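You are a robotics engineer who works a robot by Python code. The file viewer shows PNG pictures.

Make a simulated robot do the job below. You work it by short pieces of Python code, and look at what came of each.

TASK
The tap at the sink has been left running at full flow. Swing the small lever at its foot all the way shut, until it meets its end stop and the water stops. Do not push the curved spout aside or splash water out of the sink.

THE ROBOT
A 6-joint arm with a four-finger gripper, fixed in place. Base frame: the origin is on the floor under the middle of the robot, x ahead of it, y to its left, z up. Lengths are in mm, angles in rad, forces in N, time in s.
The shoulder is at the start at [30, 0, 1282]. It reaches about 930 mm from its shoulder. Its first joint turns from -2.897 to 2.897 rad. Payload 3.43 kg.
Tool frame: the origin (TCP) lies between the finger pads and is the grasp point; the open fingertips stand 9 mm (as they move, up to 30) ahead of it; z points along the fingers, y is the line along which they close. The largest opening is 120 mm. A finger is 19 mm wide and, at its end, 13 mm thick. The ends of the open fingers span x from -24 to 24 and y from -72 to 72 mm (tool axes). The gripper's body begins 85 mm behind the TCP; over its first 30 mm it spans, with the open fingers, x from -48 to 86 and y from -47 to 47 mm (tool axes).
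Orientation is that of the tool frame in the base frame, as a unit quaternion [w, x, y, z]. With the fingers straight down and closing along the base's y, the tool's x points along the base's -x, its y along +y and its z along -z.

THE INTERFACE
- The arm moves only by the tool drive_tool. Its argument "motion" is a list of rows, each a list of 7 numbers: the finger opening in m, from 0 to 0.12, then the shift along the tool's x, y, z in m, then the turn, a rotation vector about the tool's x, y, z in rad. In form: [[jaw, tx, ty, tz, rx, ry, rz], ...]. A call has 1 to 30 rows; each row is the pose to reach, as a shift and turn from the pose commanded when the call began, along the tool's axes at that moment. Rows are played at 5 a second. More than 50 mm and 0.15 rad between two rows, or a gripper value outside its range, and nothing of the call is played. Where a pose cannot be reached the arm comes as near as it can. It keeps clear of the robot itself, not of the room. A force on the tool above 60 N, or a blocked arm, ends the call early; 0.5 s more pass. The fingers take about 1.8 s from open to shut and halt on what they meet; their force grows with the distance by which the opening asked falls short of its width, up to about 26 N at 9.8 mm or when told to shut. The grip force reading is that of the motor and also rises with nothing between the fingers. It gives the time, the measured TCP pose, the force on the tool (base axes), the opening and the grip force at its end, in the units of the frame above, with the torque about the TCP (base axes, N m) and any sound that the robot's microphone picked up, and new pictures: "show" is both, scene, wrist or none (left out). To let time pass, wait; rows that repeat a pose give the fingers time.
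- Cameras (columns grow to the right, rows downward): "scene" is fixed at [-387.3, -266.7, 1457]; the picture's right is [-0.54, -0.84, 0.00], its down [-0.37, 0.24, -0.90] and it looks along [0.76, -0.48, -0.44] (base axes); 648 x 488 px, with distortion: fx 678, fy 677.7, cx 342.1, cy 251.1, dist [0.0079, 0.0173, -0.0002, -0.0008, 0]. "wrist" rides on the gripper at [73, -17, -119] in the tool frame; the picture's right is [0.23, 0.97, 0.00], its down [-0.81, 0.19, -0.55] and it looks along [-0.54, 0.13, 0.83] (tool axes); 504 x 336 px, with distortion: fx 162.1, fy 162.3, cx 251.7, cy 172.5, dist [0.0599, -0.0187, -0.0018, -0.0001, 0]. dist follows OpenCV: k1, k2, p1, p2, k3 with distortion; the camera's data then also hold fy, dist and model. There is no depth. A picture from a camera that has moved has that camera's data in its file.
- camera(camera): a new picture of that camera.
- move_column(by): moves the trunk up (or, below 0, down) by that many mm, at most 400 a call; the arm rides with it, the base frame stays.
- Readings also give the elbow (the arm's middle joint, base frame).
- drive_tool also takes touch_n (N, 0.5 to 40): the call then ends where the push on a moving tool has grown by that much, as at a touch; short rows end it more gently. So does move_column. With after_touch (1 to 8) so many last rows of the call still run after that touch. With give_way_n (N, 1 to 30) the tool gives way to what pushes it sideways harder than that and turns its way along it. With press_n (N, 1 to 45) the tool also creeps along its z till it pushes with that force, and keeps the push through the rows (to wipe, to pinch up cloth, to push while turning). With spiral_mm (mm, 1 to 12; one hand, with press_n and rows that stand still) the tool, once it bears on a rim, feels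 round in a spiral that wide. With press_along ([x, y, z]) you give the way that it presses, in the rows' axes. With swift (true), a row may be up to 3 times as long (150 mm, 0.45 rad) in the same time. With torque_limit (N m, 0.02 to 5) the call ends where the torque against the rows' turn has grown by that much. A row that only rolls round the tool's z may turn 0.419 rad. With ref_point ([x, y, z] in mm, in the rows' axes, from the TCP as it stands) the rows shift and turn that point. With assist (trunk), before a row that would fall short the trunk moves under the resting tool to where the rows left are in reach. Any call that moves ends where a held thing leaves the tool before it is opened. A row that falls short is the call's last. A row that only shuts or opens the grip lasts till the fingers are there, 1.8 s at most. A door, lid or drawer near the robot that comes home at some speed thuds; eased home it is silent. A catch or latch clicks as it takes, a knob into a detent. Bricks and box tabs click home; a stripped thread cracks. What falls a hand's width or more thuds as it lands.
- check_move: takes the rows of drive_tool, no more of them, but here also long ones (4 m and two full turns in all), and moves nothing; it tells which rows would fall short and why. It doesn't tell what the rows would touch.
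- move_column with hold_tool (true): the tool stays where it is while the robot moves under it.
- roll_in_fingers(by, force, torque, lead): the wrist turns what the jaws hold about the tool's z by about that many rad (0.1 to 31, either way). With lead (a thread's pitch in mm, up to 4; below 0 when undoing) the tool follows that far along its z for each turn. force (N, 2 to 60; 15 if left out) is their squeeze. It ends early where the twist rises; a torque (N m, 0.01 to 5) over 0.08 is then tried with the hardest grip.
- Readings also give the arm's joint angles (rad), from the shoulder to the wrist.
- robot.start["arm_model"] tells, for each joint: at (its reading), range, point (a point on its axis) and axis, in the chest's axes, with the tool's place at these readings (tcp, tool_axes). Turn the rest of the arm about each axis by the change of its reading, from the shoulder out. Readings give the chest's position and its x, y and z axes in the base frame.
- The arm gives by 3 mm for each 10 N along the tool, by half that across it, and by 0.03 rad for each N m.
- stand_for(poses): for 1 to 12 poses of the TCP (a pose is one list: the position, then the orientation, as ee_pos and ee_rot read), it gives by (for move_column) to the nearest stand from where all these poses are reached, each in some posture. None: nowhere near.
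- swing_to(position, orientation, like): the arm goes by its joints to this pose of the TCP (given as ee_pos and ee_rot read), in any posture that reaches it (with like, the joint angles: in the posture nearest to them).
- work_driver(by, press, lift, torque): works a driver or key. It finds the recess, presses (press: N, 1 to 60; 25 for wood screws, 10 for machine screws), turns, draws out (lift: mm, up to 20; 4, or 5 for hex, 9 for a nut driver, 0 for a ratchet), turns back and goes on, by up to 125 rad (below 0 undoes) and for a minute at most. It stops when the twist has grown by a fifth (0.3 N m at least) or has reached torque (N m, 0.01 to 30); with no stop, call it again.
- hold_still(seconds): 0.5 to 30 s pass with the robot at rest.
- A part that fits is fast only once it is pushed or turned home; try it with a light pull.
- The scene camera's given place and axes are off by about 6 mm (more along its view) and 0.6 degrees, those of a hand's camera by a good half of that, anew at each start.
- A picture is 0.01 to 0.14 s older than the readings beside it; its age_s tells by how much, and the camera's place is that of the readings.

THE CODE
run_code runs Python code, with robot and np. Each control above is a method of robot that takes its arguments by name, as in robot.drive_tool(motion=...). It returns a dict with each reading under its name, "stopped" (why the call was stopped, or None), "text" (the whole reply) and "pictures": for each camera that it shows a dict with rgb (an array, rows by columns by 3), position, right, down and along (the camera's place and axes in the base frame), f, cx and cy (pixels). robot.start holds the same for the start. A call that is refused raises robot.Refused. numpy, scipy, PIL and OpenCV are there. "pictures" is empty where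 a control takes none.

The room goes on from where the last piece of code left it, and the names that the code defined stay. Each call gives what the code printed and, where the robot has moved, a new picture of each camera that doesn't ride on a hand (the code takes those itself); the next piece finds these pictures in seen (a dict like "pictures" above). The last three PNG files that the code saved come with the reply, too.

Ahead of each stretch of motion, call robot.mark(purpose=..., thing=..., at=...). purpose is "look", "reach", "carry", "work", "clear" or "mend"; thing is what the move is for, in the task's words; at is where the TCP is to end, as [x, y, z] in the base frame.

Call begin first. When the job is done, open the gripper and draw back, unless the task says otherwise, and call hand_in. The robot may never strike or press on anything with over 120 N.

Request:
begin()

```text
The code runs in /workdir/runs/start0.
time_s: 0.0
ee_pos: [237.4, -419.7, 1246.1]
ee_rot: [0.0, 0.0, 1.0, -0.001]
wrist_force: [0.4, 0.1, 0.4]
ft_torque: [0.02, 0.0, -0.01]
grip_width: 119.7
grasp_force: 0.0
joint angles: [1.11, 0.356, 0.0, 1.656, 0.0, 1.129, -1.11]
elbow: [98.9, -141.8, 1599.0]
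trunk travel left (down, up): [-193.0, 247.0]
chest position: [-1.7, 0.6, 1282.0]
chest axes: [[1.0, -0.0004, 0.0], [0.0004, 1.0, 0.0], [0.0, 0.0, 1.0]]
at 0 s; pictures: scene
```

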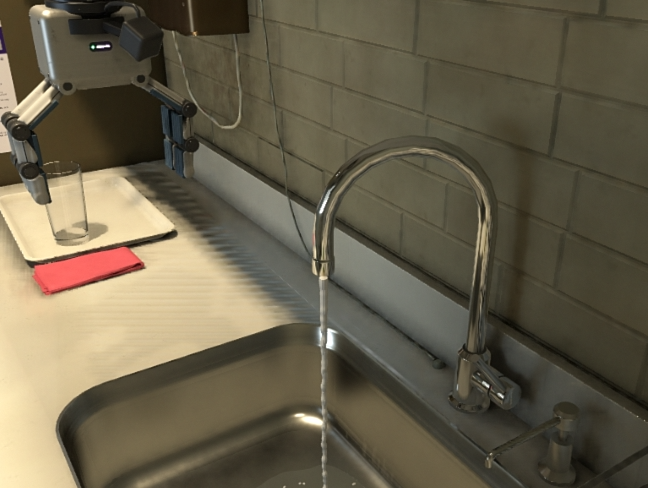

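```python
from PIL import Image
import cv2
print(robot.start.keys())
print(robot.start['arm_model'])
s=robot.camera(camera='scene'); w=robot.camera(camera='wrist')
print(s['text']); print(w['text'])
S=s['pictures']['scene']; W=w['pictures']['wrist']
for P in (S,W):
    print({k:v for k,v in P.items() if k!='rgb'})
Image.fromarray(S['rgb']).crop((420,320,560,440)).resize((1120,960),Image.BICUBIC).save('s_zoom.png')
Image.fromarray(W['rgb']).resize((1512,1008),Image.BICUBIC).save('w.png')
Image.fromarray(S['rgb']).resize((1296,976),Image.BICUBIC).save('s.png')
```

```text
dict_keys(['stopped', 'text', 'time_s', 'ee_pos', 'ee_rot', 'wrist_force', 'ft_torque', 'grip_width', 'grasp_force', 'joint angles', 'elbow', 'trunk travel left (down, up)', 'chest position', 'chest axes', 'pictures', 'arm_model'])
{'at': [1.11055, 0.35675, 0.0, 1.65649, 0.0, 1.12853, -1.1102], 'range': [[-2.86234, 2.86234], [-1.46608, 2.05949], [0.0, 0.0], [0.03491, 2.56563], [-2.86234, 2.86234], [-2.00713, 2.00713], [-3.00197, 3.00197]], 'point': [[30.0, 0.0, -163.8], [30.0, 0.0, 0.0], [46.5, -33.2, 99.4], [100.2, -141.7, 318.4], [149.2, -240.5, 307.2], [238.3, -420.2, 212.2], [238.3, -420.2, 142.2]], 'axis': [[0.0, 0.0, -1.0], [0.896, 0.4441, 0.0], [0.0, 0.0, 0.0], [0.896, 0.4441, 0.0], [0.4014, -0.8097, -0.428], [0.896, 0.4441, 0.0], [0.0, 0.0, -1.0]], 'slides': [False, False, False, False, False, False, False], 'tcp': [238.3, -420.2, -35.8], 'tool_axes': [[-1.0, 0.0003, 0.0], [0.0003, 1.0, 0.0], [0.0, 0.0, -1.0]]}
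taken
taken
{'position': array([-387.3, -266.7, 1457. ]), 'right': array([-0.5378, -0.8431,  0.    ]), 'down': array([-0.3685,  0.2351, -0.8994]), 'along': array([ 0.7582, -0.4837, -0.4371]), 'f': 678.0, 'cx': 342.1, 'cy': 251.1, 'fy': 677.7, 'dist': array([ 0.0079,  0.0173, -0.0002, -0.0008,  0.    ]), 'model': 'radial', 'age_s': 0.059}
{'position': array([ 164.5, -436.1, 1365.9]), 'right': array([-0.2294,  0.9733,  0.002 ]), 'down': array([0.8115, 0.1901, 0.5526]), 'along': array([ 0.5374,  0.1283, -0.8335]), 'f': 162.1, 'cx': 251.7, 'cy': 172.5, 'fy': 162.3, 'dist': array([ 0.0599, -0.0187, -0.0018, -0.0001,  0.    ]), 'model': 'radial', 'age_s': 0.029}
at 0 s; pictures: s_zoom.png, w.png, s.png
```

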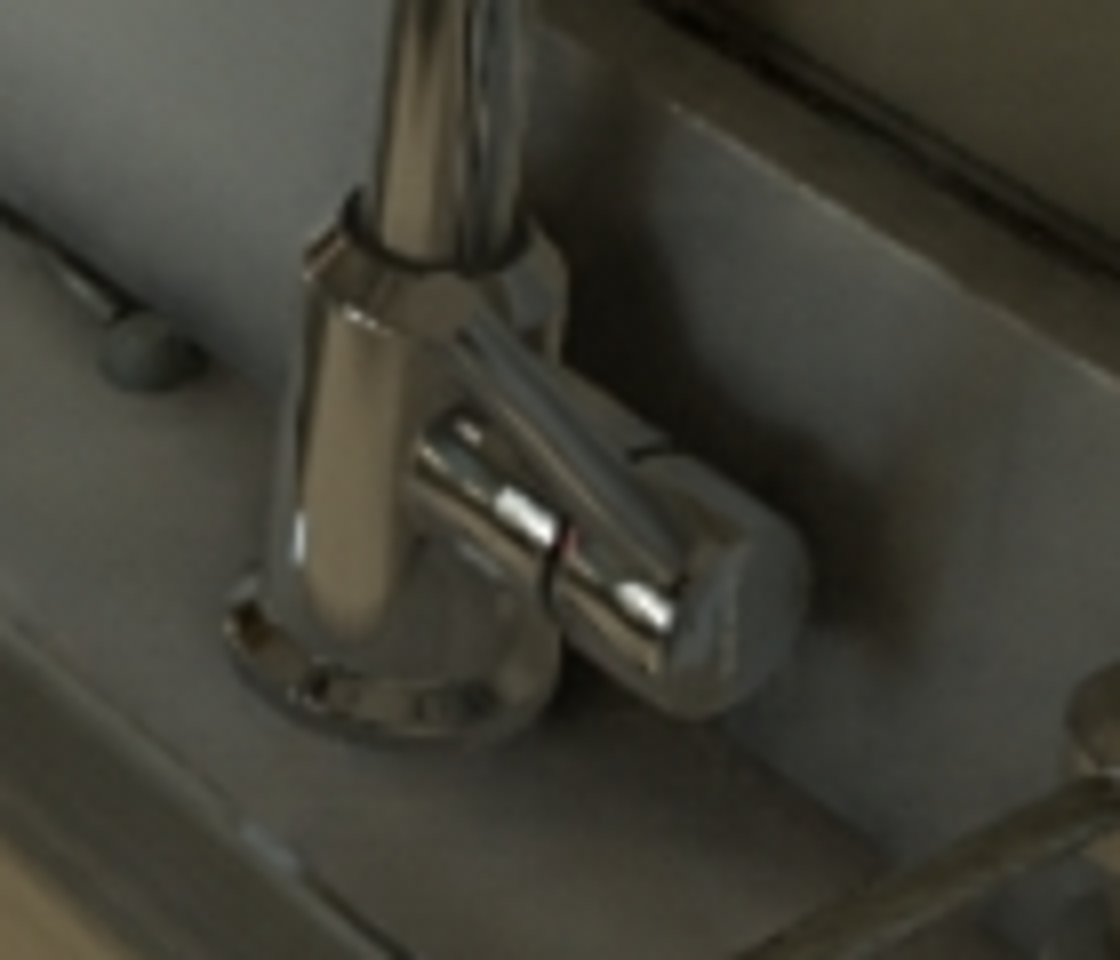

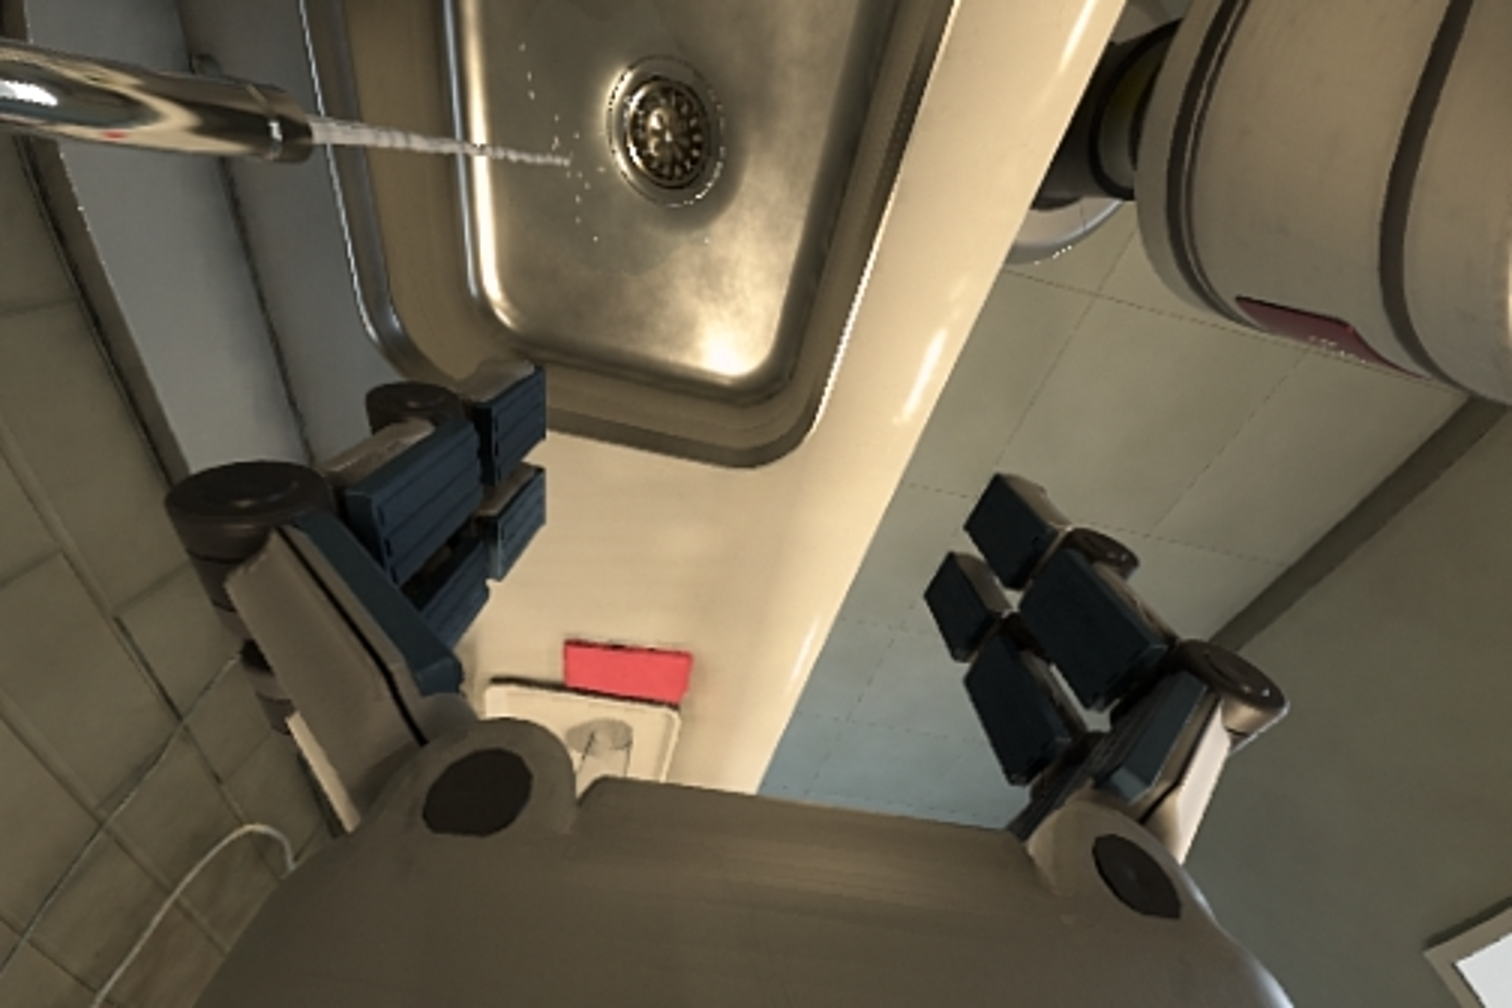

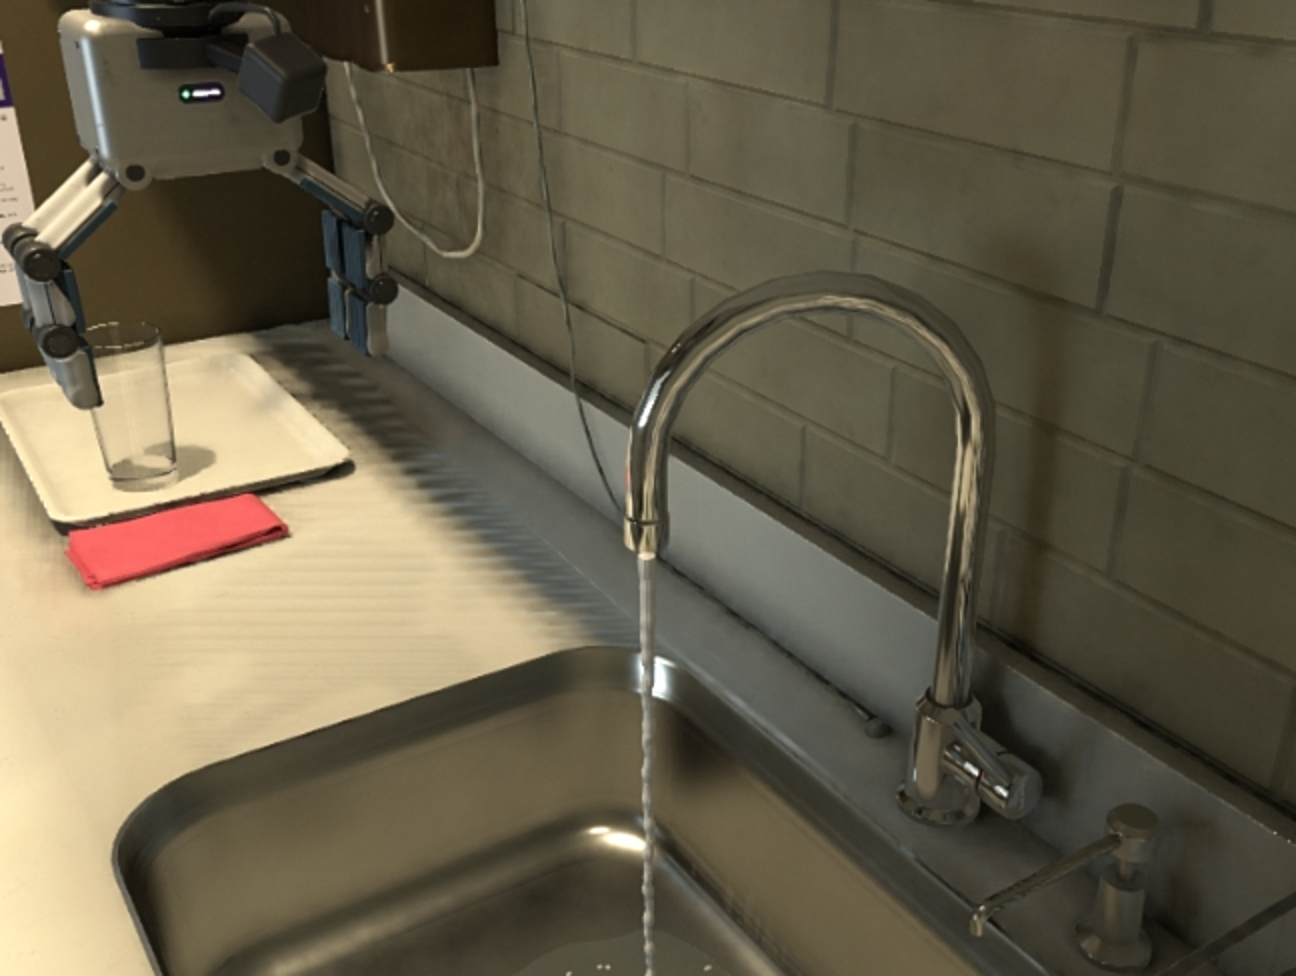

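```python
from scipy.spatial.transform import Rotation as Rot
np.set_printoptions(precision=3,suppress=True)
def KD(P): return np.array([[P['f'],0,P['cx']],[0,P['fy'],P['cy']],[0,0,1]]),np.array(P['dist'],float)
def RM(P): return np.array([P['right'],P['down'],P['along']]).T
def ray(P,u,v):
    K,D=KD(P)
    x=cv2.undistortPointsIter(np.array([[[u,v]]],float),K,D,None,None,(3,100,1e-9))[0,0]
    d=RM(P)@np.array([x[0],x[1],1]); return np.array(P['position'],float),d/np.linalg.norm(d)
def proj(P,X):
    K,D=KD(P); X=np.atleast_2d(np.array(X,float))
    c=(X-P['position'])@RM(P)
    return cv2.projectPoints(c,np.zeros(3),np.zeros(3),K,D)[0][:,0]
def tri(*rs):
    A=np.zeros((3,3));b=np.zeros(3)
    for o,d in rs:
        M=np.eye(3)-np.outer(d,d);A+=M;b+=M@o
    X=np.linalg.solve(A,b)
    return X,[round(float(np.linalg.norm(np.cross(X-o,d))),1) for o,d in rs]
def onpl(r,ax,val):
    o,d=r; return o+d*(val-o[ax])/d[ax]
def sr(u,v): return ray(S,(u+.5)/2-.5,(v+.5)/2-.5)
def wr(u,v): return ray(W,(u+.5)/3-.5,(v+.5)/3-.5)
print('outlet',tri(sr(646,555),wr(310,128)))
print('cloth',tri(sr(88,588),wr(692,653)),tri(sr(289,532),wr(565,641)),tri(sr(252,494),wr(566,685)))
print('plug',tri(sr(877,728),wr(203,66)))
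# stack several frames to lessen grain
fr=[robot.camera(camera='scene')['pictures']['scene']['rgb'].astype(float) for i in range(8)]
Sm=np.mean(fr,0)
im=np.clip((Sm/255)**0.7*300,0,255).astype(np.uint8)
Image.fromarray(im).crop((435,335,535,425)).resize((1200,1080),Image.LANCZOS).save('s_zoom.png')
```

```text
outlet (array([ 190.228, -613.682, 1100.352]), [4.7, 4.7])
cloth (array([ 733.832, -389.84 ,  881.614]), [9.7, 9.7]) (array([ 730.957, -564.265,  892.402]), [10.0, 10.0]) (array([ 827.694, -560.053,  892.073]), [10.7, 10.7])
plug (array([ 188.771, -797.242,  916.812]), [8.0, 8.0])
at 0 s; pictures: s_zoom.png
```

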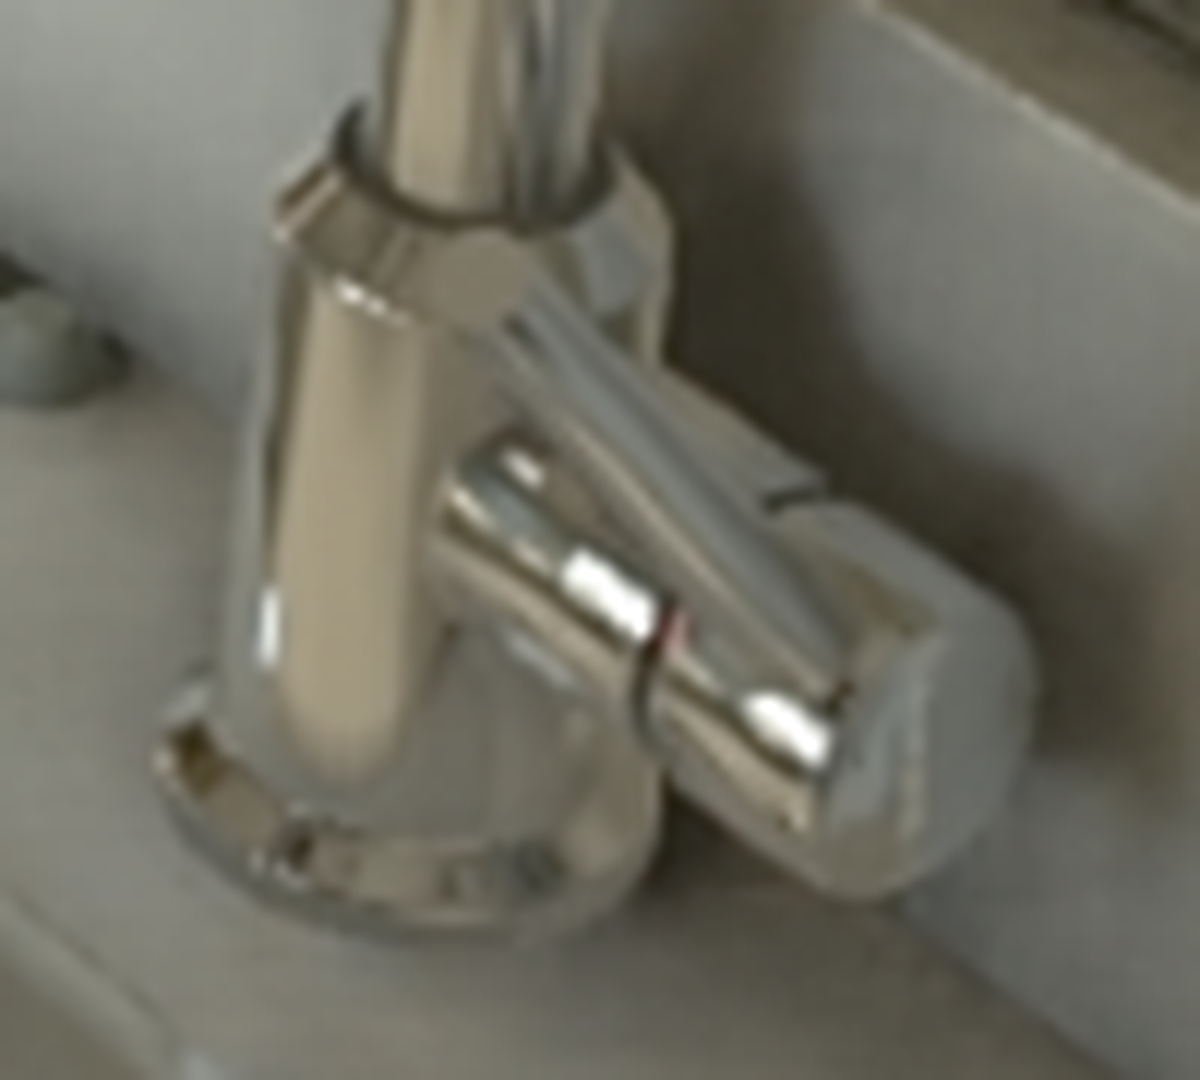

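```python
def zr(u,v): return ray(S,435+(u+.5)/12-.5,335+(v+.5)/12-.5)
for z in (890,900,910):
    B=onpl(zr(412,775),2,z); print(z,'base',B)
    y=B[1]
    print('  body top',onpl(zr(475,160),1,y),'hub end',onpl(zr(930,760),1,y),'seam',onpl(zr(745,635),1,y))
    H=onpl(zr(850,700),1,y); print('  hub',H,'tip',onpl(zr(490,280),0,H[0]), 'root',onpl(zr(810,655),0,H[0]))
    print('  riser top',onpl(sr(972,430),1,y))
    print('  soap',onpl(sr(1112,950),2,z))
    print('  back line',onpl(sr(700,585),2,z),onpl(sr(1190,960),2,z))
    print('  sink back',onpl(sr(700,680),2,z),onpl(sr(1040,970),2,z))
    print('  wrist: sink back',onpl(wr(300,0),2,z),onpl(wr(362,310),2,z),'front',onpl(wr(955,0),2,z),onpl(wr(820,420),2,z))
    print('  wrist: counter front',onpl(wr(1125,0),2,z),onpl(wr(760,790),2,z))
    print('  wrist: back line',onpl(wr(215,130),2,z),onpl(wr(305,450),2,z))
```

```text
890 base [ 129.301 -794.781  890.   ]
  body top [ 129.201 -794.781  970.864] hub end [  58.447 -794.781  938.992] seam [  84.471 -794.781  937.775]
  hub [  69.642 -794.781  939.157] tip [  69.642 -737.462 1012.077] root [  69.642 -788.012  947.588]
  riser top [ 132.217 -794.781 1152.747]
  soap [ -25.868 -785.892  890.   ]
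  back line [ 454.188 -818.971  890.   ] [ -54.631 -817.052  890.   ]
  sink back [ 332.174 -739.388  890.   ] [ -14.827 -740.088  890.   ]
  wrist: sink back [ 137.971 -754.455  890.   ] [ 335.89  -754.337  890.   ] front [  36.418 -328.332  890.   ] [ 337.808 -326.564  890.   ]
  wrist: counter front [  11.173 -217.492  890.   ] [1047.264 -219.814  890.   ]
  wrist: back line [ 227.672 -833.185  890.   ] [ 496.063 -837.796  890.   ]
900 base [ 120.19  -785.467  900.   ]
  body top [ 120.092 -785.467  979.438] hub end [  50.585 -785.467  948.128] seam [  76.15  -785.467  946.932]
  hub [  61.583 -785.467  948.29 ] tip [  61.583 -729.159 1019.924] root [  61.583 -778.818  956.572]
  riser top [ 123.054 -785.467 1158.113]
  soap [ -32.242 -776.735  900.   ]
  back line [ 439.347 -809.231  900.   ] [ -60.498 -807.346  900.   ]
  sink back [ 319.484 -731.051  900.   ] [ -21.396 -731.739  900.   ]
  wrist: sink back [ 138.528 -747.765  900.   ] [ 332.289 -747.65   900.   ] front [  39.11  -330.597  900.   ] [ 334.167 -328.866  900.   ]
  wrist: counter front [  14.395 -222.086  900.   ] [1028.714 -224.359  900.   ]
  wrist: back line [ 226.345 -824.841  900.   ] [ 489.096 -829.355  900.   ]
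910 base [ 111.078 -776.154  910.   ]
  body top [ 110.983 -776.154  988.011] hub end [  42.724 -776.154  957.264] seam [  67.83  -776.154  956.09 ]
  hub [  53.524 -776.154  957.423] tip [  53.524 -720.856 1027.771] root [  53.524 -769.623  965.556]
  riser top [ 113.892 -776.154 1163.479]
  soap [ -38.617 -767.578  910.   ]
  back line [ 424.506 -799.491  910.   ] [ -66.366 -797.639  910.   ]
  sink back [ 306.795 -722.715  910.   ] [ -27.965 -723.39   910.   ]
  wrist: sink back [ 139.086 -741.075  910.   ] [ 328.688 -740.963  910.   ] front [  41.801 -332.861  910.   ] [ 330.525 -331.167  910.   ]
  wrist: counter front [  17.616 -226.679  910.   ] [1010.165 -228.903  910.   ]
  wrist: back line [ 225.017 -816.497  910.   ] [ 482.129 -820.914  910.   ]
at 0 s; pictures: none, as the robot has not moved
```

```python
from scipy.optimize import least_squares
AM=robot.start['arm_model']; q0=np.array(AM['at'])
CH=np.array(robot.start['chest position']); CA=np.array(robot.start['chest axes']).T
def fk(q,CH=CH):
    R=np.eye(3);t=np.zeros(3);pts=[]
    for i in range(7):
        a=np.array(AM['axis'][i]);p=np.array(AM['point'][i]);pts.append(CH+CA@(R@p+t))
        if np.linalg.norm(a)<.5: continue
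        Ri=Rot.from_rotvec(a/np.linalg.norm(a)*(q[i]-q0[i])).as_matrix()
        t=R@(p-Ri@p)+t;R=R@Ri
    return CH+CA@(R@np.array(AM['tcp'])+t),Rot.from_matrix(CA@R@np.array(AM['tool_axes']).T).as_matrix(),np.array(pts)
def q2R(q): return Rot.from_quat([q[1],q[2],q[3],q[0]]).as_matrix()
def R2q(R): x=Rot.from_matrix(R).as_quat(); return [x[3],x[0],x[1],x[2]]
def ikp(p,a):
    def mk(v): return np.array([v[0],v[1],0,v[2],0,v[3],-np.pi/2])
    def f(v):
        P,R,_=fk(mk(v)); return np.r_[P-p,300*(np.arctan2(-R[1,2],-R[2,2])-a)]
    return mk(least_squares(f,[1.5,0.9,1.5,0]).x)
qe=ikp(np.array([47,-640,1045]),np.radians(68)); print(qe)
print(ikp(np.array([47,-770,1020]),np.radians(72)))
# spout model
Bx=np.array([123,-790.]);Ox=np.array([190,-614.]);rad=np.linalg.norm(Ox-Bx)/2
sp=[[*Bx,z] for z in np.arange(900,1160,10)]+[[*((Bx+Ox)/2+(Bx-Ox)/2*np.cos(t)),1155+rad*np.sin(t)] for t in np.linspace(0,np.pi,30)]+[[*Ox,z] for z in np.arange(1155,800,-10)]
sp=np.array(sp)
def clear(P,R,jaw):
    L=(sp-P)@R; out=[]
    for lo,hi in (([-26,-jaw/2-30,-85],[26,jaw/2+30,30]),([-50,-60,-250],[105,60,-85])):
        out.append(np.linalg.norm(np.maximum(0,np.maximum(np.array(lo)-L,L-np.array(hi))),axis=1).min()-12)
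    return min(out)
def ss(t): t=np.clip(t,0,1); return t*t*(3-2*t)
N=20; path=[]
for k in range(1,N+1):
    t=k/N; q=q0+(qe-q0)*ss((t-.15)/.85); l=ss(t/.65)
    q[0]=q0[0]+(qe[0]-q0[0])*l; q[6]=q0[6]+(qe[6]-q0[6])*l
    P,R,_=fk(q); jaw=120*(1-min(1,t/.6)); path.append((P,R,jaw))
    print(k,q,P,round(jaw),round(clear(P,R,jaw)))
def rows(P0,R0,path): return [[j/1000,*(R0.T@(P-P0)/1000),*Rot.from_matrix(R0.T@R).as_rotvec()] for P,R,j in path]
Ps,Rs,_=fk(q0); print(Ps)
m=rows(Ps,Rs,path)
d=np.diff(np.vstack([np.zeros(7),m]),axis=0); print(np.linalg.norm(d[:,1:4],axis=1).max(),np.linalg.norm(d[:,4:],axis=1).max())
print(robot.check_move(motion=m)['text'])
im=S['rgb'].copy()
for u,v in proj(S,sp): cv2.circle(im,(int(round(u)),int(round(v))),1,(0,255,0),-1)
for u,v in proj(S,[p[0] for p in path]): cv2.circle(im,(int(round(u)),int(round(v))),2,(255,0,0),-1)
Image.fromarray(im).resize((1296,976)).save('plan.png')
```

```text
[ 1.541  0.97   0.     1.981  0.    -0.996 -1.571]
[ 1.546  1.231  0.     1.41   0.    -0.756 -1.571]
1 [ 1.118  0.357  0.     1.656  0.     1.129 -1.118] [ 233.379 -421.194 1246.2  ] 110 106
2 [ 1.138  0.357  0.     1.656  0.     1.129 -1.14 ] [ 224.822 -425.248 1246.2  ] 100 106
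3 [ 1.169  0.357  0.     1.656  0.     1.129 -1.172] [ 211.627 -431.092 1246.2  ] 90 105
4 [ 1.208  0.363  0.     1.66   0.     1.107 -1.214] [ 196.029 -441.535 1242.341] 80 98
5 [ 1.253  0.38   0.     1.669  0.     1.047 -1.262] [ 179.397 -458.881 1231.573] 70 84
6 [ 1.301  0.407  0.     1.683  0.     0.953 -1.314] [ 161.323 -481.377 1215.299] 60 62
7 [ 1.351  0.443  0.     1.702  0.     0.831 -1.367] [ 141.67  -507.09  1195.089] 50 42
8 [ 1.399  0.485  0.     1.724  0.     0.685 -1.419] [ 120.782 -534.028 1172.578] 40 36
9 [ 1.444  0.532  0.     1.749  0.     0.521 -1.467] [  99.581 -560.31  1149.356] 30 51
10 [ 1.483  0.583  0.     1.776  0.     0.344 -1.509] [  79.553 -584.338 1126.861] 20 54
11 [ 1.514  0.636  0.     1.804  0.     0.16  -1.541] [  62.625 -604.932 1106.285] 10 63
12 [ 1.534  0.69   0.     1.833  0.    -0.027 -1.563] [  50.973 -621.384 1088.494] 0 74
13 [ 1.541  0.744  0.     1.861  0.    -0.212 -1.571] [  46.808 -633.409 1073.993] 0 80
14 [ 1.541  0.795  0.     1.888  0.    -0.389 -1.571] [  47.034 -641.158 1062.916] 0 81
15 [ 1.541  0.842  0.     1.913  0.    -0.553 -1.571] [  47.149 -645.107 1055.068] 0 82
16 [ 1.541  0.884  0.     1.935  0.    -0.699 -1.571] [  47.174 -645.977 1049.998] 0 83
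17 [ 1.541  0.92   0.     1.954  0.    -0.821 -1.571] [  47.139 -644.779 1047.091] 0 84
18 [ 1.541  0.947  0.     1.968  0.    -0.915 -1.571] [  47.078 -642.666 1045.673] 0 86
19 [ 1.541  0.964  0.     1.978  0.    -0.975 -1.571] [  47.022 -640.769 1045.127] 0 87
20 [ 1.541  0.97   0.     1.981  0.    -0.996 -1.571] [  47. -640. 1045.] 0 88
[ 236.432 -419.695 1246.2  ]
0.040981883351891124 0.10534911238914305
every row is in reach
at 0 s; pictures: scene, plan.png
```

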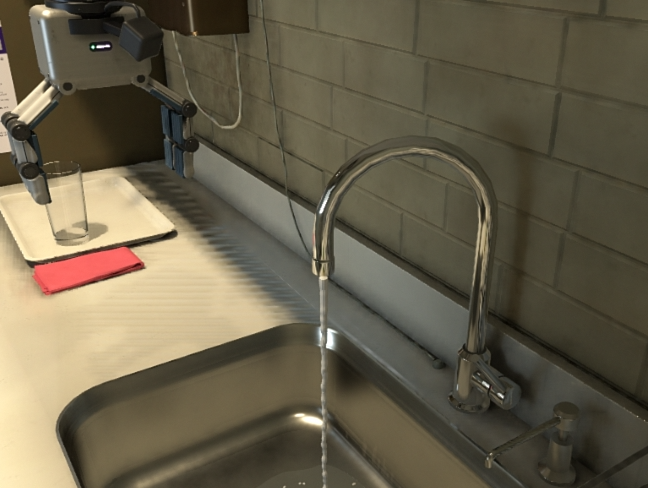

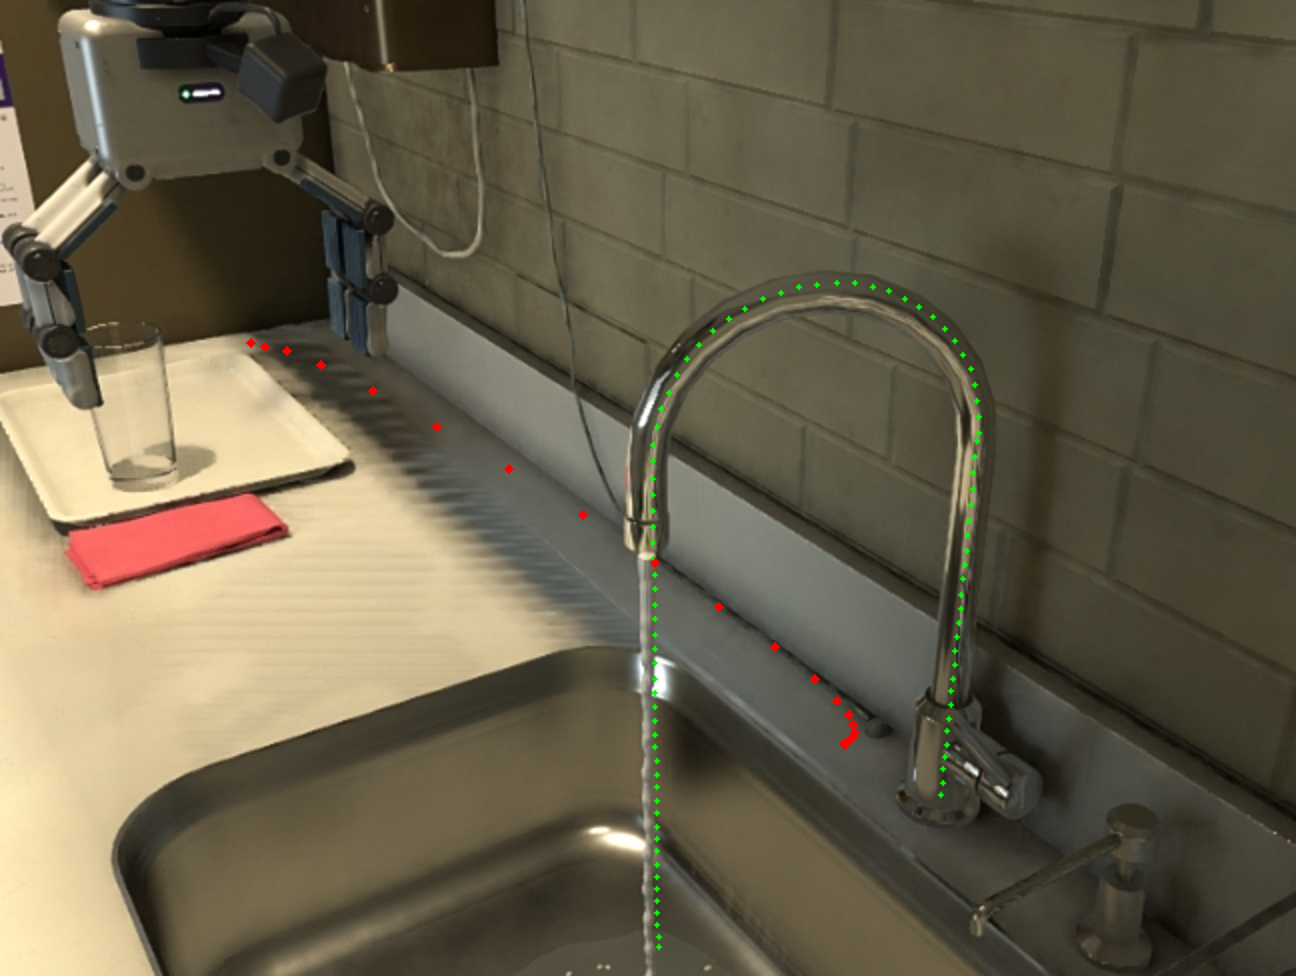

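```python
qm=q0+(qe-q0)*0.27; qm[0]=qe[0]; qm[6]=qe[6]
N=12; path=[]
for k in range(1,N+1):
    t=k/N; q=q0+(qm-q0)*ss((t-.2)/.8); l=ss(t/.95)
    q[0]=q0[0]+(qm[0]-q0[0])*l; q[6]=q0[6]+(qm[6]-q0[6])*l
    P,R,_=fk(q); jaw=120*(1-min(1,t/.8)); path.append((P,R,jaw))
cl=[round(clear(*p)) for p in path]; print(cl)
m=rows(Ps,Rs,path); ck=robot.check_move(motion=m)['text']; print(ck)
if min(cl)>55 and 'every row' in ck:
    robot.mark(purpose='reach',thing='small lever of the tap',at=[float(x) for x in path[-1][0]])
    r=robot.drive_tool(motion=m,show='both'); print(r['text'])
    W1=r['pictures']['wrist']; S1=r['pictures']['scene']; r1=r
    Image.fromarray(W1['rgb']).resize((1512,1008),Image.BICUBIC).save('w.png')
```

```text
[107, 107, 104, 95, 80, 66, 62, 71, 86, 90, 92, 91]
every row is in reach
time_s: 2.9
ee_pos: [48.5, -559.7, 1154.2]
ee_rot: [0.002, -0.014, 0.988, -0.157]
wrist_force: [-0.2, 0.1, 0.1]
ft_torque: [0.05, -0.01, 0.0]
grip_width: 0.0
grasp_force: 21.7
joint angles: [1.539, 0.524, 0.0, 1.738, -0.003, 0.562, -1.564]
elbow: [36.5, -210.3, 1570.7]
joints allow a turn about the tool's z of: [4.538, -1.396]
trunk travel left (down, up): [-193.0, 247.0]
chest position: [-1.7, 0.5, 1282.0]
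chest axes: [[1.0, 0.0, 0.0], [0.0, 1.0, 0.0001], [0.0, -0.0001, 1.0]]
at 3 s; pictures: scene, w.png
```

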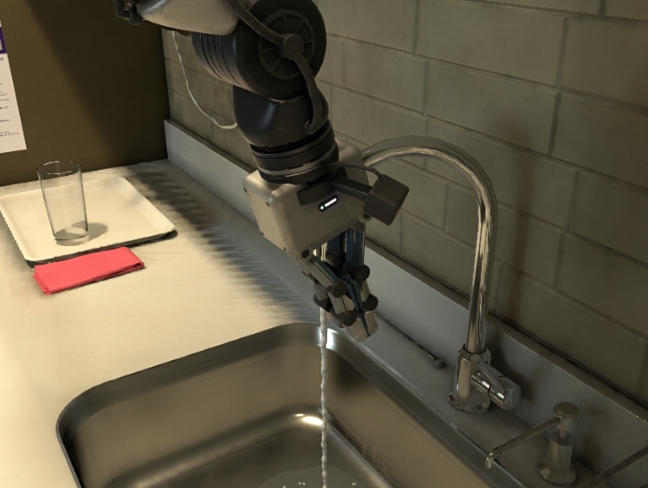

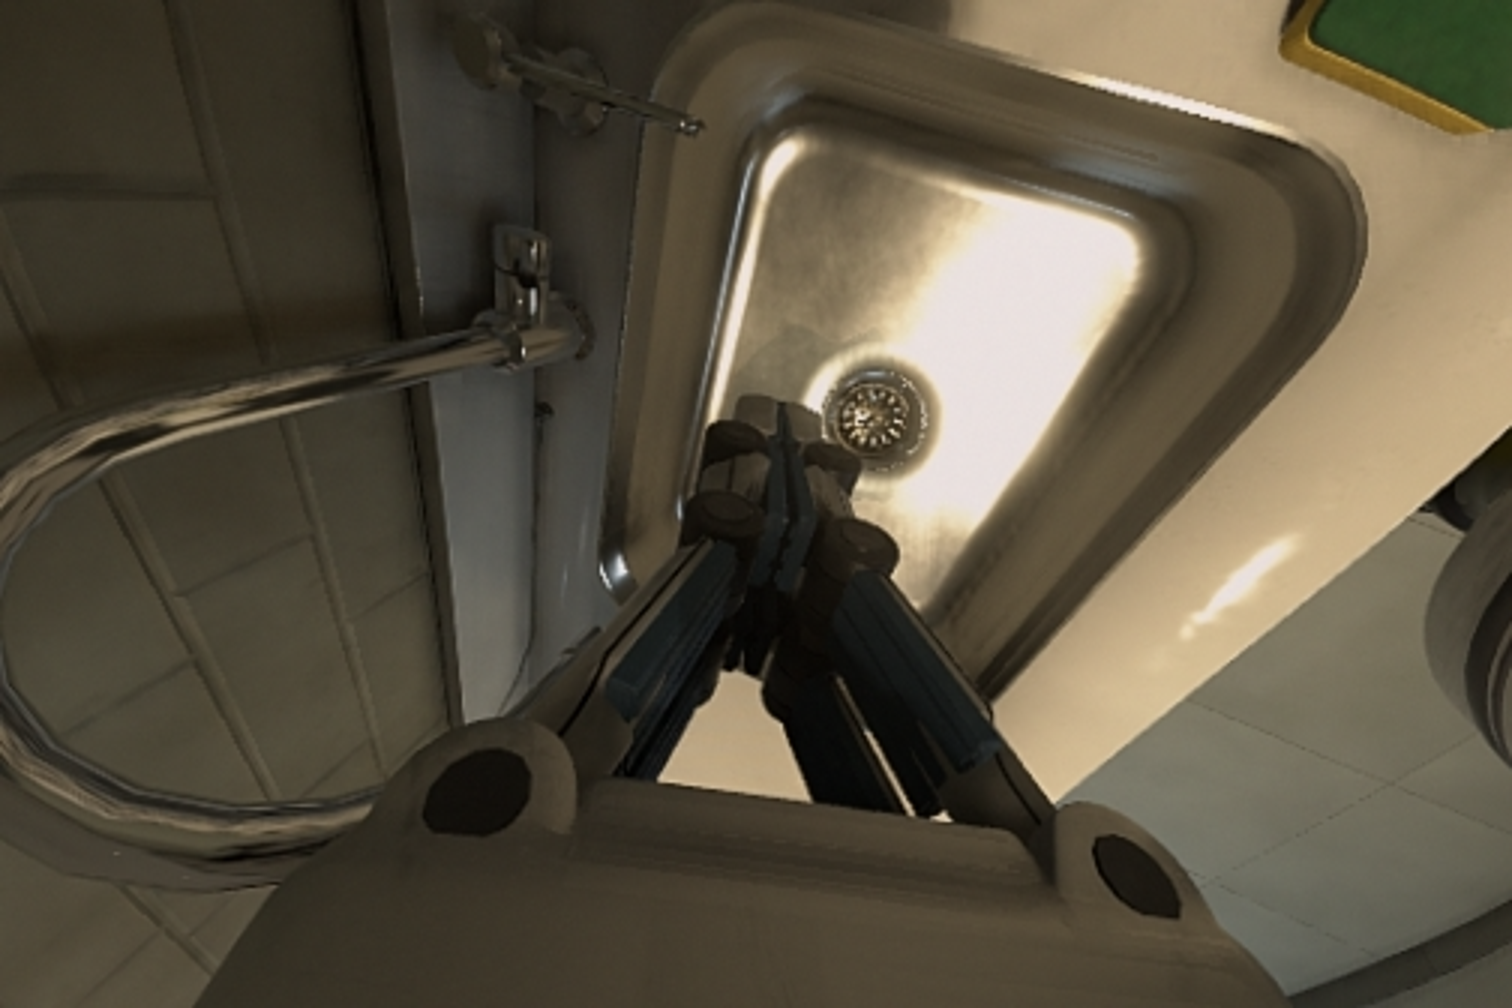

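```python
def stack(cam,n=8):
    ps=[robot.camera(camera=cam)['pictures'][cam] for i in range(n)]
    P=dict(ps[-1]); P['mean']=np.mean([p['rgb'].astype(float) for p in ps],0); return P
def zoom(P,box,k,name,g=.65):
    im=np.clip((P.get('mean',P['rgb'])/255)**g*300,0,255).astype(np.uint8)
    Image.fromarray(im).crop(box).resize(((box[2]-box[0])*k,(box[3]-box[1])*k),Image.LANCZOS).save(name)
    return lambda u,v: ray(P,box[0]+(u+.5)/k-.5,box[1]+(v+.5)/k-.5)
W1=stack('wrist'); print(W1['position'])
w1=zoom(W1,(140,60,220,135),14,'w_zoom.png')
S1=stack('scene'); s1=zoom(S1,(300,250,400,350),10,'s_zoom.png')
```

```text
[ -26.6 -541.9 1272.3]
at 3 s; pictures: w_zoom.png, s_zoom.png
```

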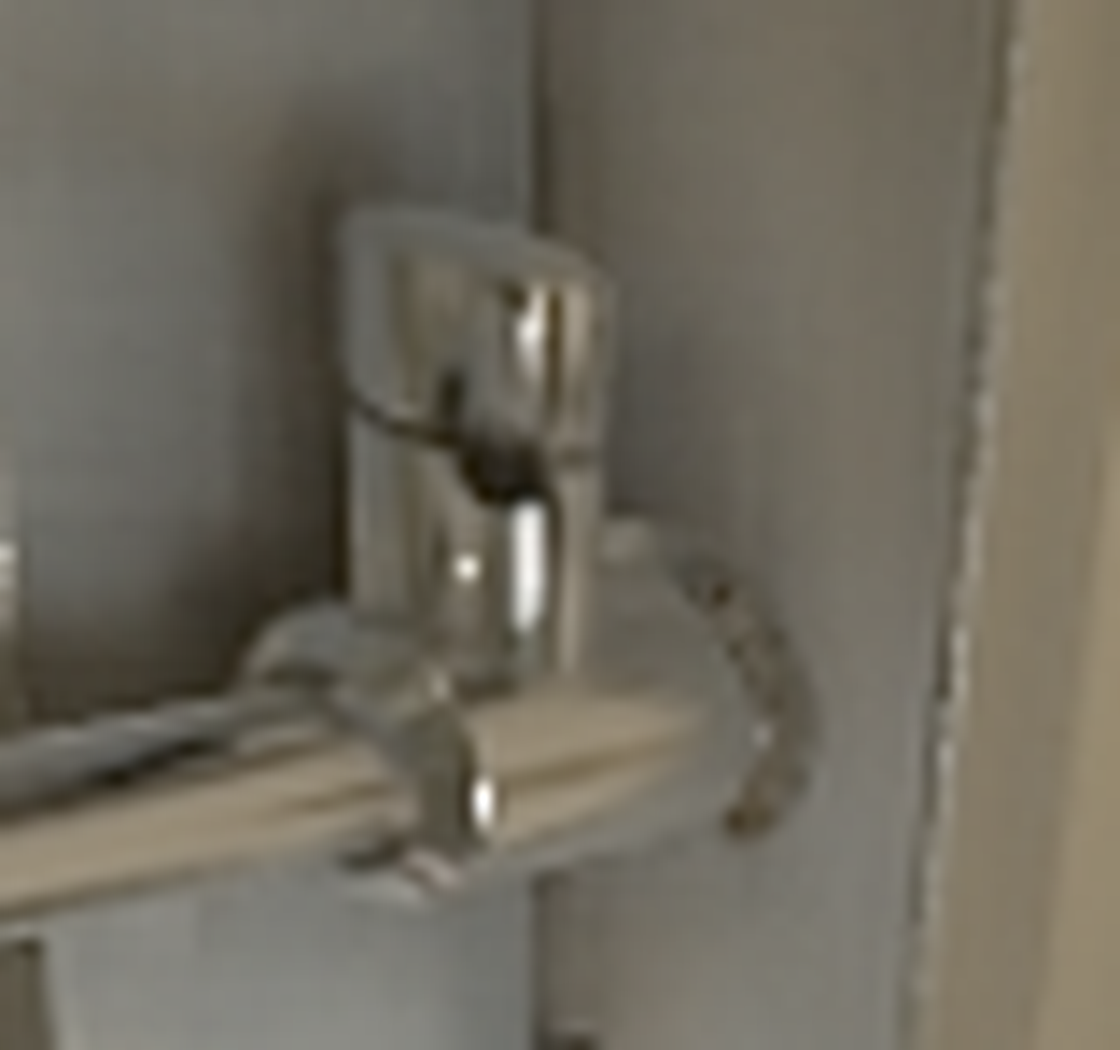

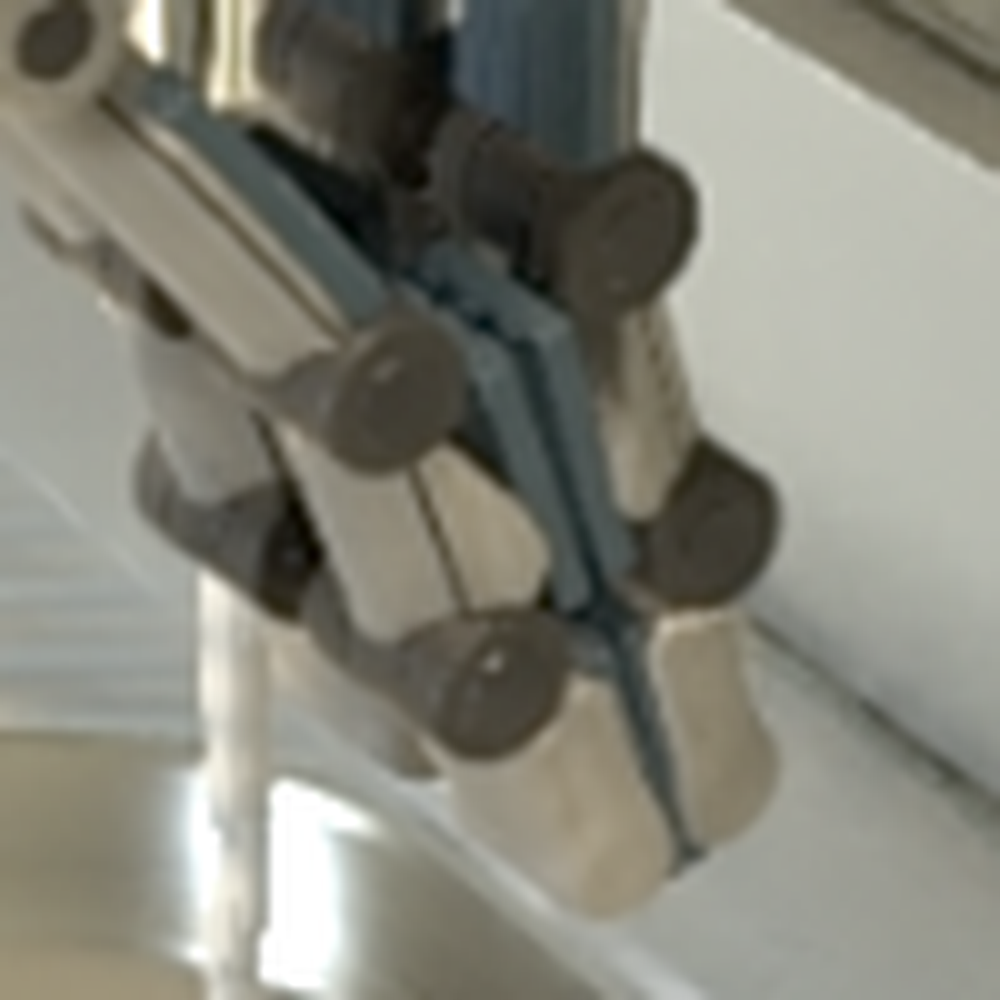

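```python
print('tip',tri(zr(480,272),w1(502,455)))
print('hub end',tri(zr(935,760),w1(478,255)))
print('seam',tri(zr(745,635),w1(478,425)))
print('base',tri(zr(412,775),w1(660,690)))
print('bodytop',tri(zr(475,160),w1(345,770)))
def w1f(u,v): return ray(W1,(u+.5)/3-.5,(v+.5)/3-.5)
print('nozzle',tri(sr(978,920),w1f(690,125)))
print('soap top',tri(sr(1133,818),w1f(470,45)))
P1=np.array(r1['ee_pos']);R1=q2R(r1['ee_rot'])
X,e=tri(s1(690,858),w1f(782,402)); print('fingertip',X,e,R1.T@(X-P1))
for rr in (s1(690,858),w1f(782,402),w1f(738,398),w1f(822,412),s1(780,770),s1(725,525),s1(510,690),w1f(733,435),w1f(830,455)):
    o,d=rr; print(onpl((R1.T@(o-P1),R1.T@d),0,24))
print('drain',tri(wr(665,130),w1f(873,420)))
print('plug',tri(wr(203,66),w1f(543,408)),tri(sr(877,728),w1f(543,408)))
for z in (890,900,910): print(onpl(w1f(636,180),2,z),onpl(w1f(603,500),2,z))
```

```text
tip (array([  42.79 , -716.106, 1041.427]), [7.0, 7.0])
hub end (array([  42.588, -784.503,  958.975]), [7.1, 7.1])
seam (array([  63.226, -780.097,  963.316]), [8.4, 8.4])
base (array([ 110.239, -786.145,  911.593]), [9.2, 9.2])
bodytop (array([ 105.079, -777.705,  995.834]), [7.2, 7.2])
nozzle (array([ -36.302, -669.686,  982.188]), [6.9, 6.9])
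soap top (array([ -38.812, -772.432, 1005.405]), [7.7, 7.7])
fingertip [  27.845 -564.088 1125.169] [3.9, 3.9] [20.758  5.387 28.788]
[24.    10.758 21.804]
[24.     2.36  27.869]
[ 24.    -11.436  22.648]
[24.    15.24  27.039]
[24.    -0.221 19.448]
[24.    -2.288 -8.401]
[24.    21.785 -6.977]
[ 24.    -11.873  -4.227]
[24.    13.863 -3.633]
drain (array([ 141.506, -531.171,  749.958]), [0.1, 0.1])
plug (array([ 188.817, -816.802,  905.885]), [0.2, 0.2]) (array([ 182.529, -796.117,  918.966]), [9.7, 9.7])
[  -4.29  -754.567  890.   ] [ 273.454 -757.406  890.   ]
[  -4.873 -749.005  900.   ] [ 265.606 -751.769  900.   ]
[  -5.457 -743.442  910.   ] [ 257.757 -746.132  910.   ]
at 3 s; pictures: none, as the robot has not moved
```

```python
P0=np.array(robot.start['ee_pos']);R0=q2R(robot.start['ee_rot'])
TR={'w0':R0,'w1':R1}
obs={'tip':[('s',zr(480,272)),('w1',w1(502,455))],
'hubend':[('s',zr(935,760)),('w1',w1(478,255))],
'seam':[('s',zr(745,635)),('w1',w1(478,405))],
'base':[('s',zr(412,775)),('w1',w1(660,690))],
'bodytop':[('s',zr(475,160)),('w1',w1(345,770))],
'nozzle':[('s',sr(978,920)),('w1',w1f(690,125))],
'soap':[('s',sr(1133,818)),('w1',w1f(470,45))],
'ftip':[('s',s1(690,858)),('w1',w1f(782,402))],
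'drain':[('w0',wr(665,130)),('w1',w1f(873,420))],
'plug':[('w0',wr(203,66)),('w1',w1f(543,408)),('s',sr(877,728))],
'outlet':[('s',sr(646,555)),('w0',wr(310,128))],
'c1':[('s',sr(88,588)),('w0',wr(692,653))],'c2':[('s',sr(289,532)),('w0',wr(565,641))],'c3':[('s',sr(252,494)),('w0',wr(566,685))]}
def corr(c,r,v):
    o,d=r
    if c=='s': return o+v[3:6],Rot.from_rotvec(v[0:3]).apply(d)
    R=TR[c]; return o+R@v[9:12],Rot.from_rotvec(R@v[6:9]).apply(d)
def bundle():
    names=list(obs); X0=np.concatenate([tri(*[r for c,r in obs[n]])[0] for n in names])
    def f(v):
        res=[v[0:3]/.01,v[3:6]/6,v[6:9]/.006,v[9:12]/3.5]; X=dict(zip(names,v[12:].reshape(-1,3)))
        for n in names:
            for c,r in obs[n]:
                o,d=corr(c,r,v); u=X[n]-o; res.append(np.cross(u/np.linalg.norm(u),d)/(.002 if c=='s' else .005))
        res.append((R1.T@(X['ftip']-P1)-[23,0,28])/[1.5,1,3])
        res.append((X['base']-X['bodytop'])[:2]/2)
        return np.concatenate(res)
    s=least_squares(f,np.r_[np.zeros(12),X0],x_scale='jac'); print(s.cost,s.x[:12])
    X=dict(zip(names,s.x[12:].reshape(-1,3)))
    for n in names: print(n,X[n])
    return s.x[:12],X
V,X=bundle(); print(R1.T@(X['ftip']-P1))
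```

```text
4.65583603024165 [-0.016  0.007 -0.008 -1.604  1.154  2.469 -0.003 -0.003 -0.002 -1.301
 -2.024  1.386]
tip [  46.104 -729.757 1034.989]
hubend [  46.17  -801.838  949.589]
seam [  64.077 -793.626  957.534]
base [ 113.744 -800.177  904.344]
bodytop [ 114.162 -799.583  982.7  ]
nozzle [ -36.647 -679.167  978.659]
soap [ -37.694 -788.998  997.202]
ftip [  25.602 -568.523 1128.499]
drain [ 144.995 -531.373  747.168]
plug [ 191.991 -815.172  906.549]
outlet [ 192.601 -623.34  1095.798]
c1 [ 729.462 -397.842  881.957]
c2 [ 742.752 -575.711  882.862]
c3 [ 839.429 -571.222  883.374]
[23.127  0.201 26.978]
at 3 s; pictures: none, as the robot has not moved
```

```python
qa=np.array(r1['joint angles']); qb=ikp(np.array([38,-655,1025]),np.radians(70)); print(qb)
ok=True
for t in np.linspace(0,1,11):
    P,R,_=fk(qa+(qb-qa)*t); ft=P+R@[0,-12,27]; c=clear(P,R,0); print(P,ft,round(c)); ok&=(c>50 and ft[1]>-700)
Pb,Rb,_=fk(qb)
if ok:
    robot.mark(purpose='reach',thing='small lever of the tap',at=[float(x) for x in Pb])
    r2=robot.swing_to(position=[float(x) for x in Pb],orientation=[float(x) for x in R2q(Rb)],like=[float(x) for x in qb]); print(r2['text'])
    W2=stack('wrist'); S2=stack('scene')
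    w2f=zoom(W2,(0,0,504,336),3,'w.png',.8)
    w2=zoom(W2,(200,70,350,190),8,'w_zoom.png')
    s2=zoom(S2,(400,320,540,430),9,'s_zoom.png')
```

```text
[ 1.556  1.056  0.     1.9    0.    -1.036 -1.571]
[  45.509 -560.714 1154.583] [  46.037 -580.543 1132.685] 90
[  45.392 -583.573 1132.359] [  45.965 -605.297 1112.34 ] 80
[  45.108 -603.734 1112.166] [  45.713 -627.176 1094.191] 77
[  44.663 -621.06  1094.045] [  45.286 -646.029 1078.261] 78
[  44.065 -635.429 1078.018] [  44.693 -661.722 1064.553] 80
[  43.325 -646.739 1064.091] [  43.945 -674.14  1053.054] 84
[  42.456 -654.902 1052.252] [  43.055 -683.188 1043.735] 86
[  41.47  -659.848 1042.473] [  42.04  -688.789 1036.545] 88
[  40.387 -661.53  1034.713] [  40.919 -690.888 1031.422] 89
[  39.223 -659.918 1028.912] [  39.71  -689.453 1028.286] 90
[  38. -655. 1025.] [  38.437 -684.473 1027.043] 93
time_s: 5.4
ee_pos: [38.2, -655.6, 1024.4]
ee_rot: [0.006, -0.007, 0.82, -0.573]
wrist_force: [0.5, -0.2, 1.0]
ft_torque: [-0.01, 0.01, 0.04]
grip_width: 0.0
grasp_force: 21.3
joint angles: [1.562, 1.052, 0.0, 1.902, -0.01, -1.031, -1.566]
elbow: [33.6, -324.4, 1424.5]
trunk travel left (down, up): [-193.0, 247.0]
chest position: [-1.7, 0.6, 1282.0]
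chest axes: [[1.0, 0.0, 0.0], [0.0, 1.0, 0.0], [0.0, 0.0, 1.0]]
at 5 s; pictures: scene, w.png, w_zoom.png, s_zoom.png
```

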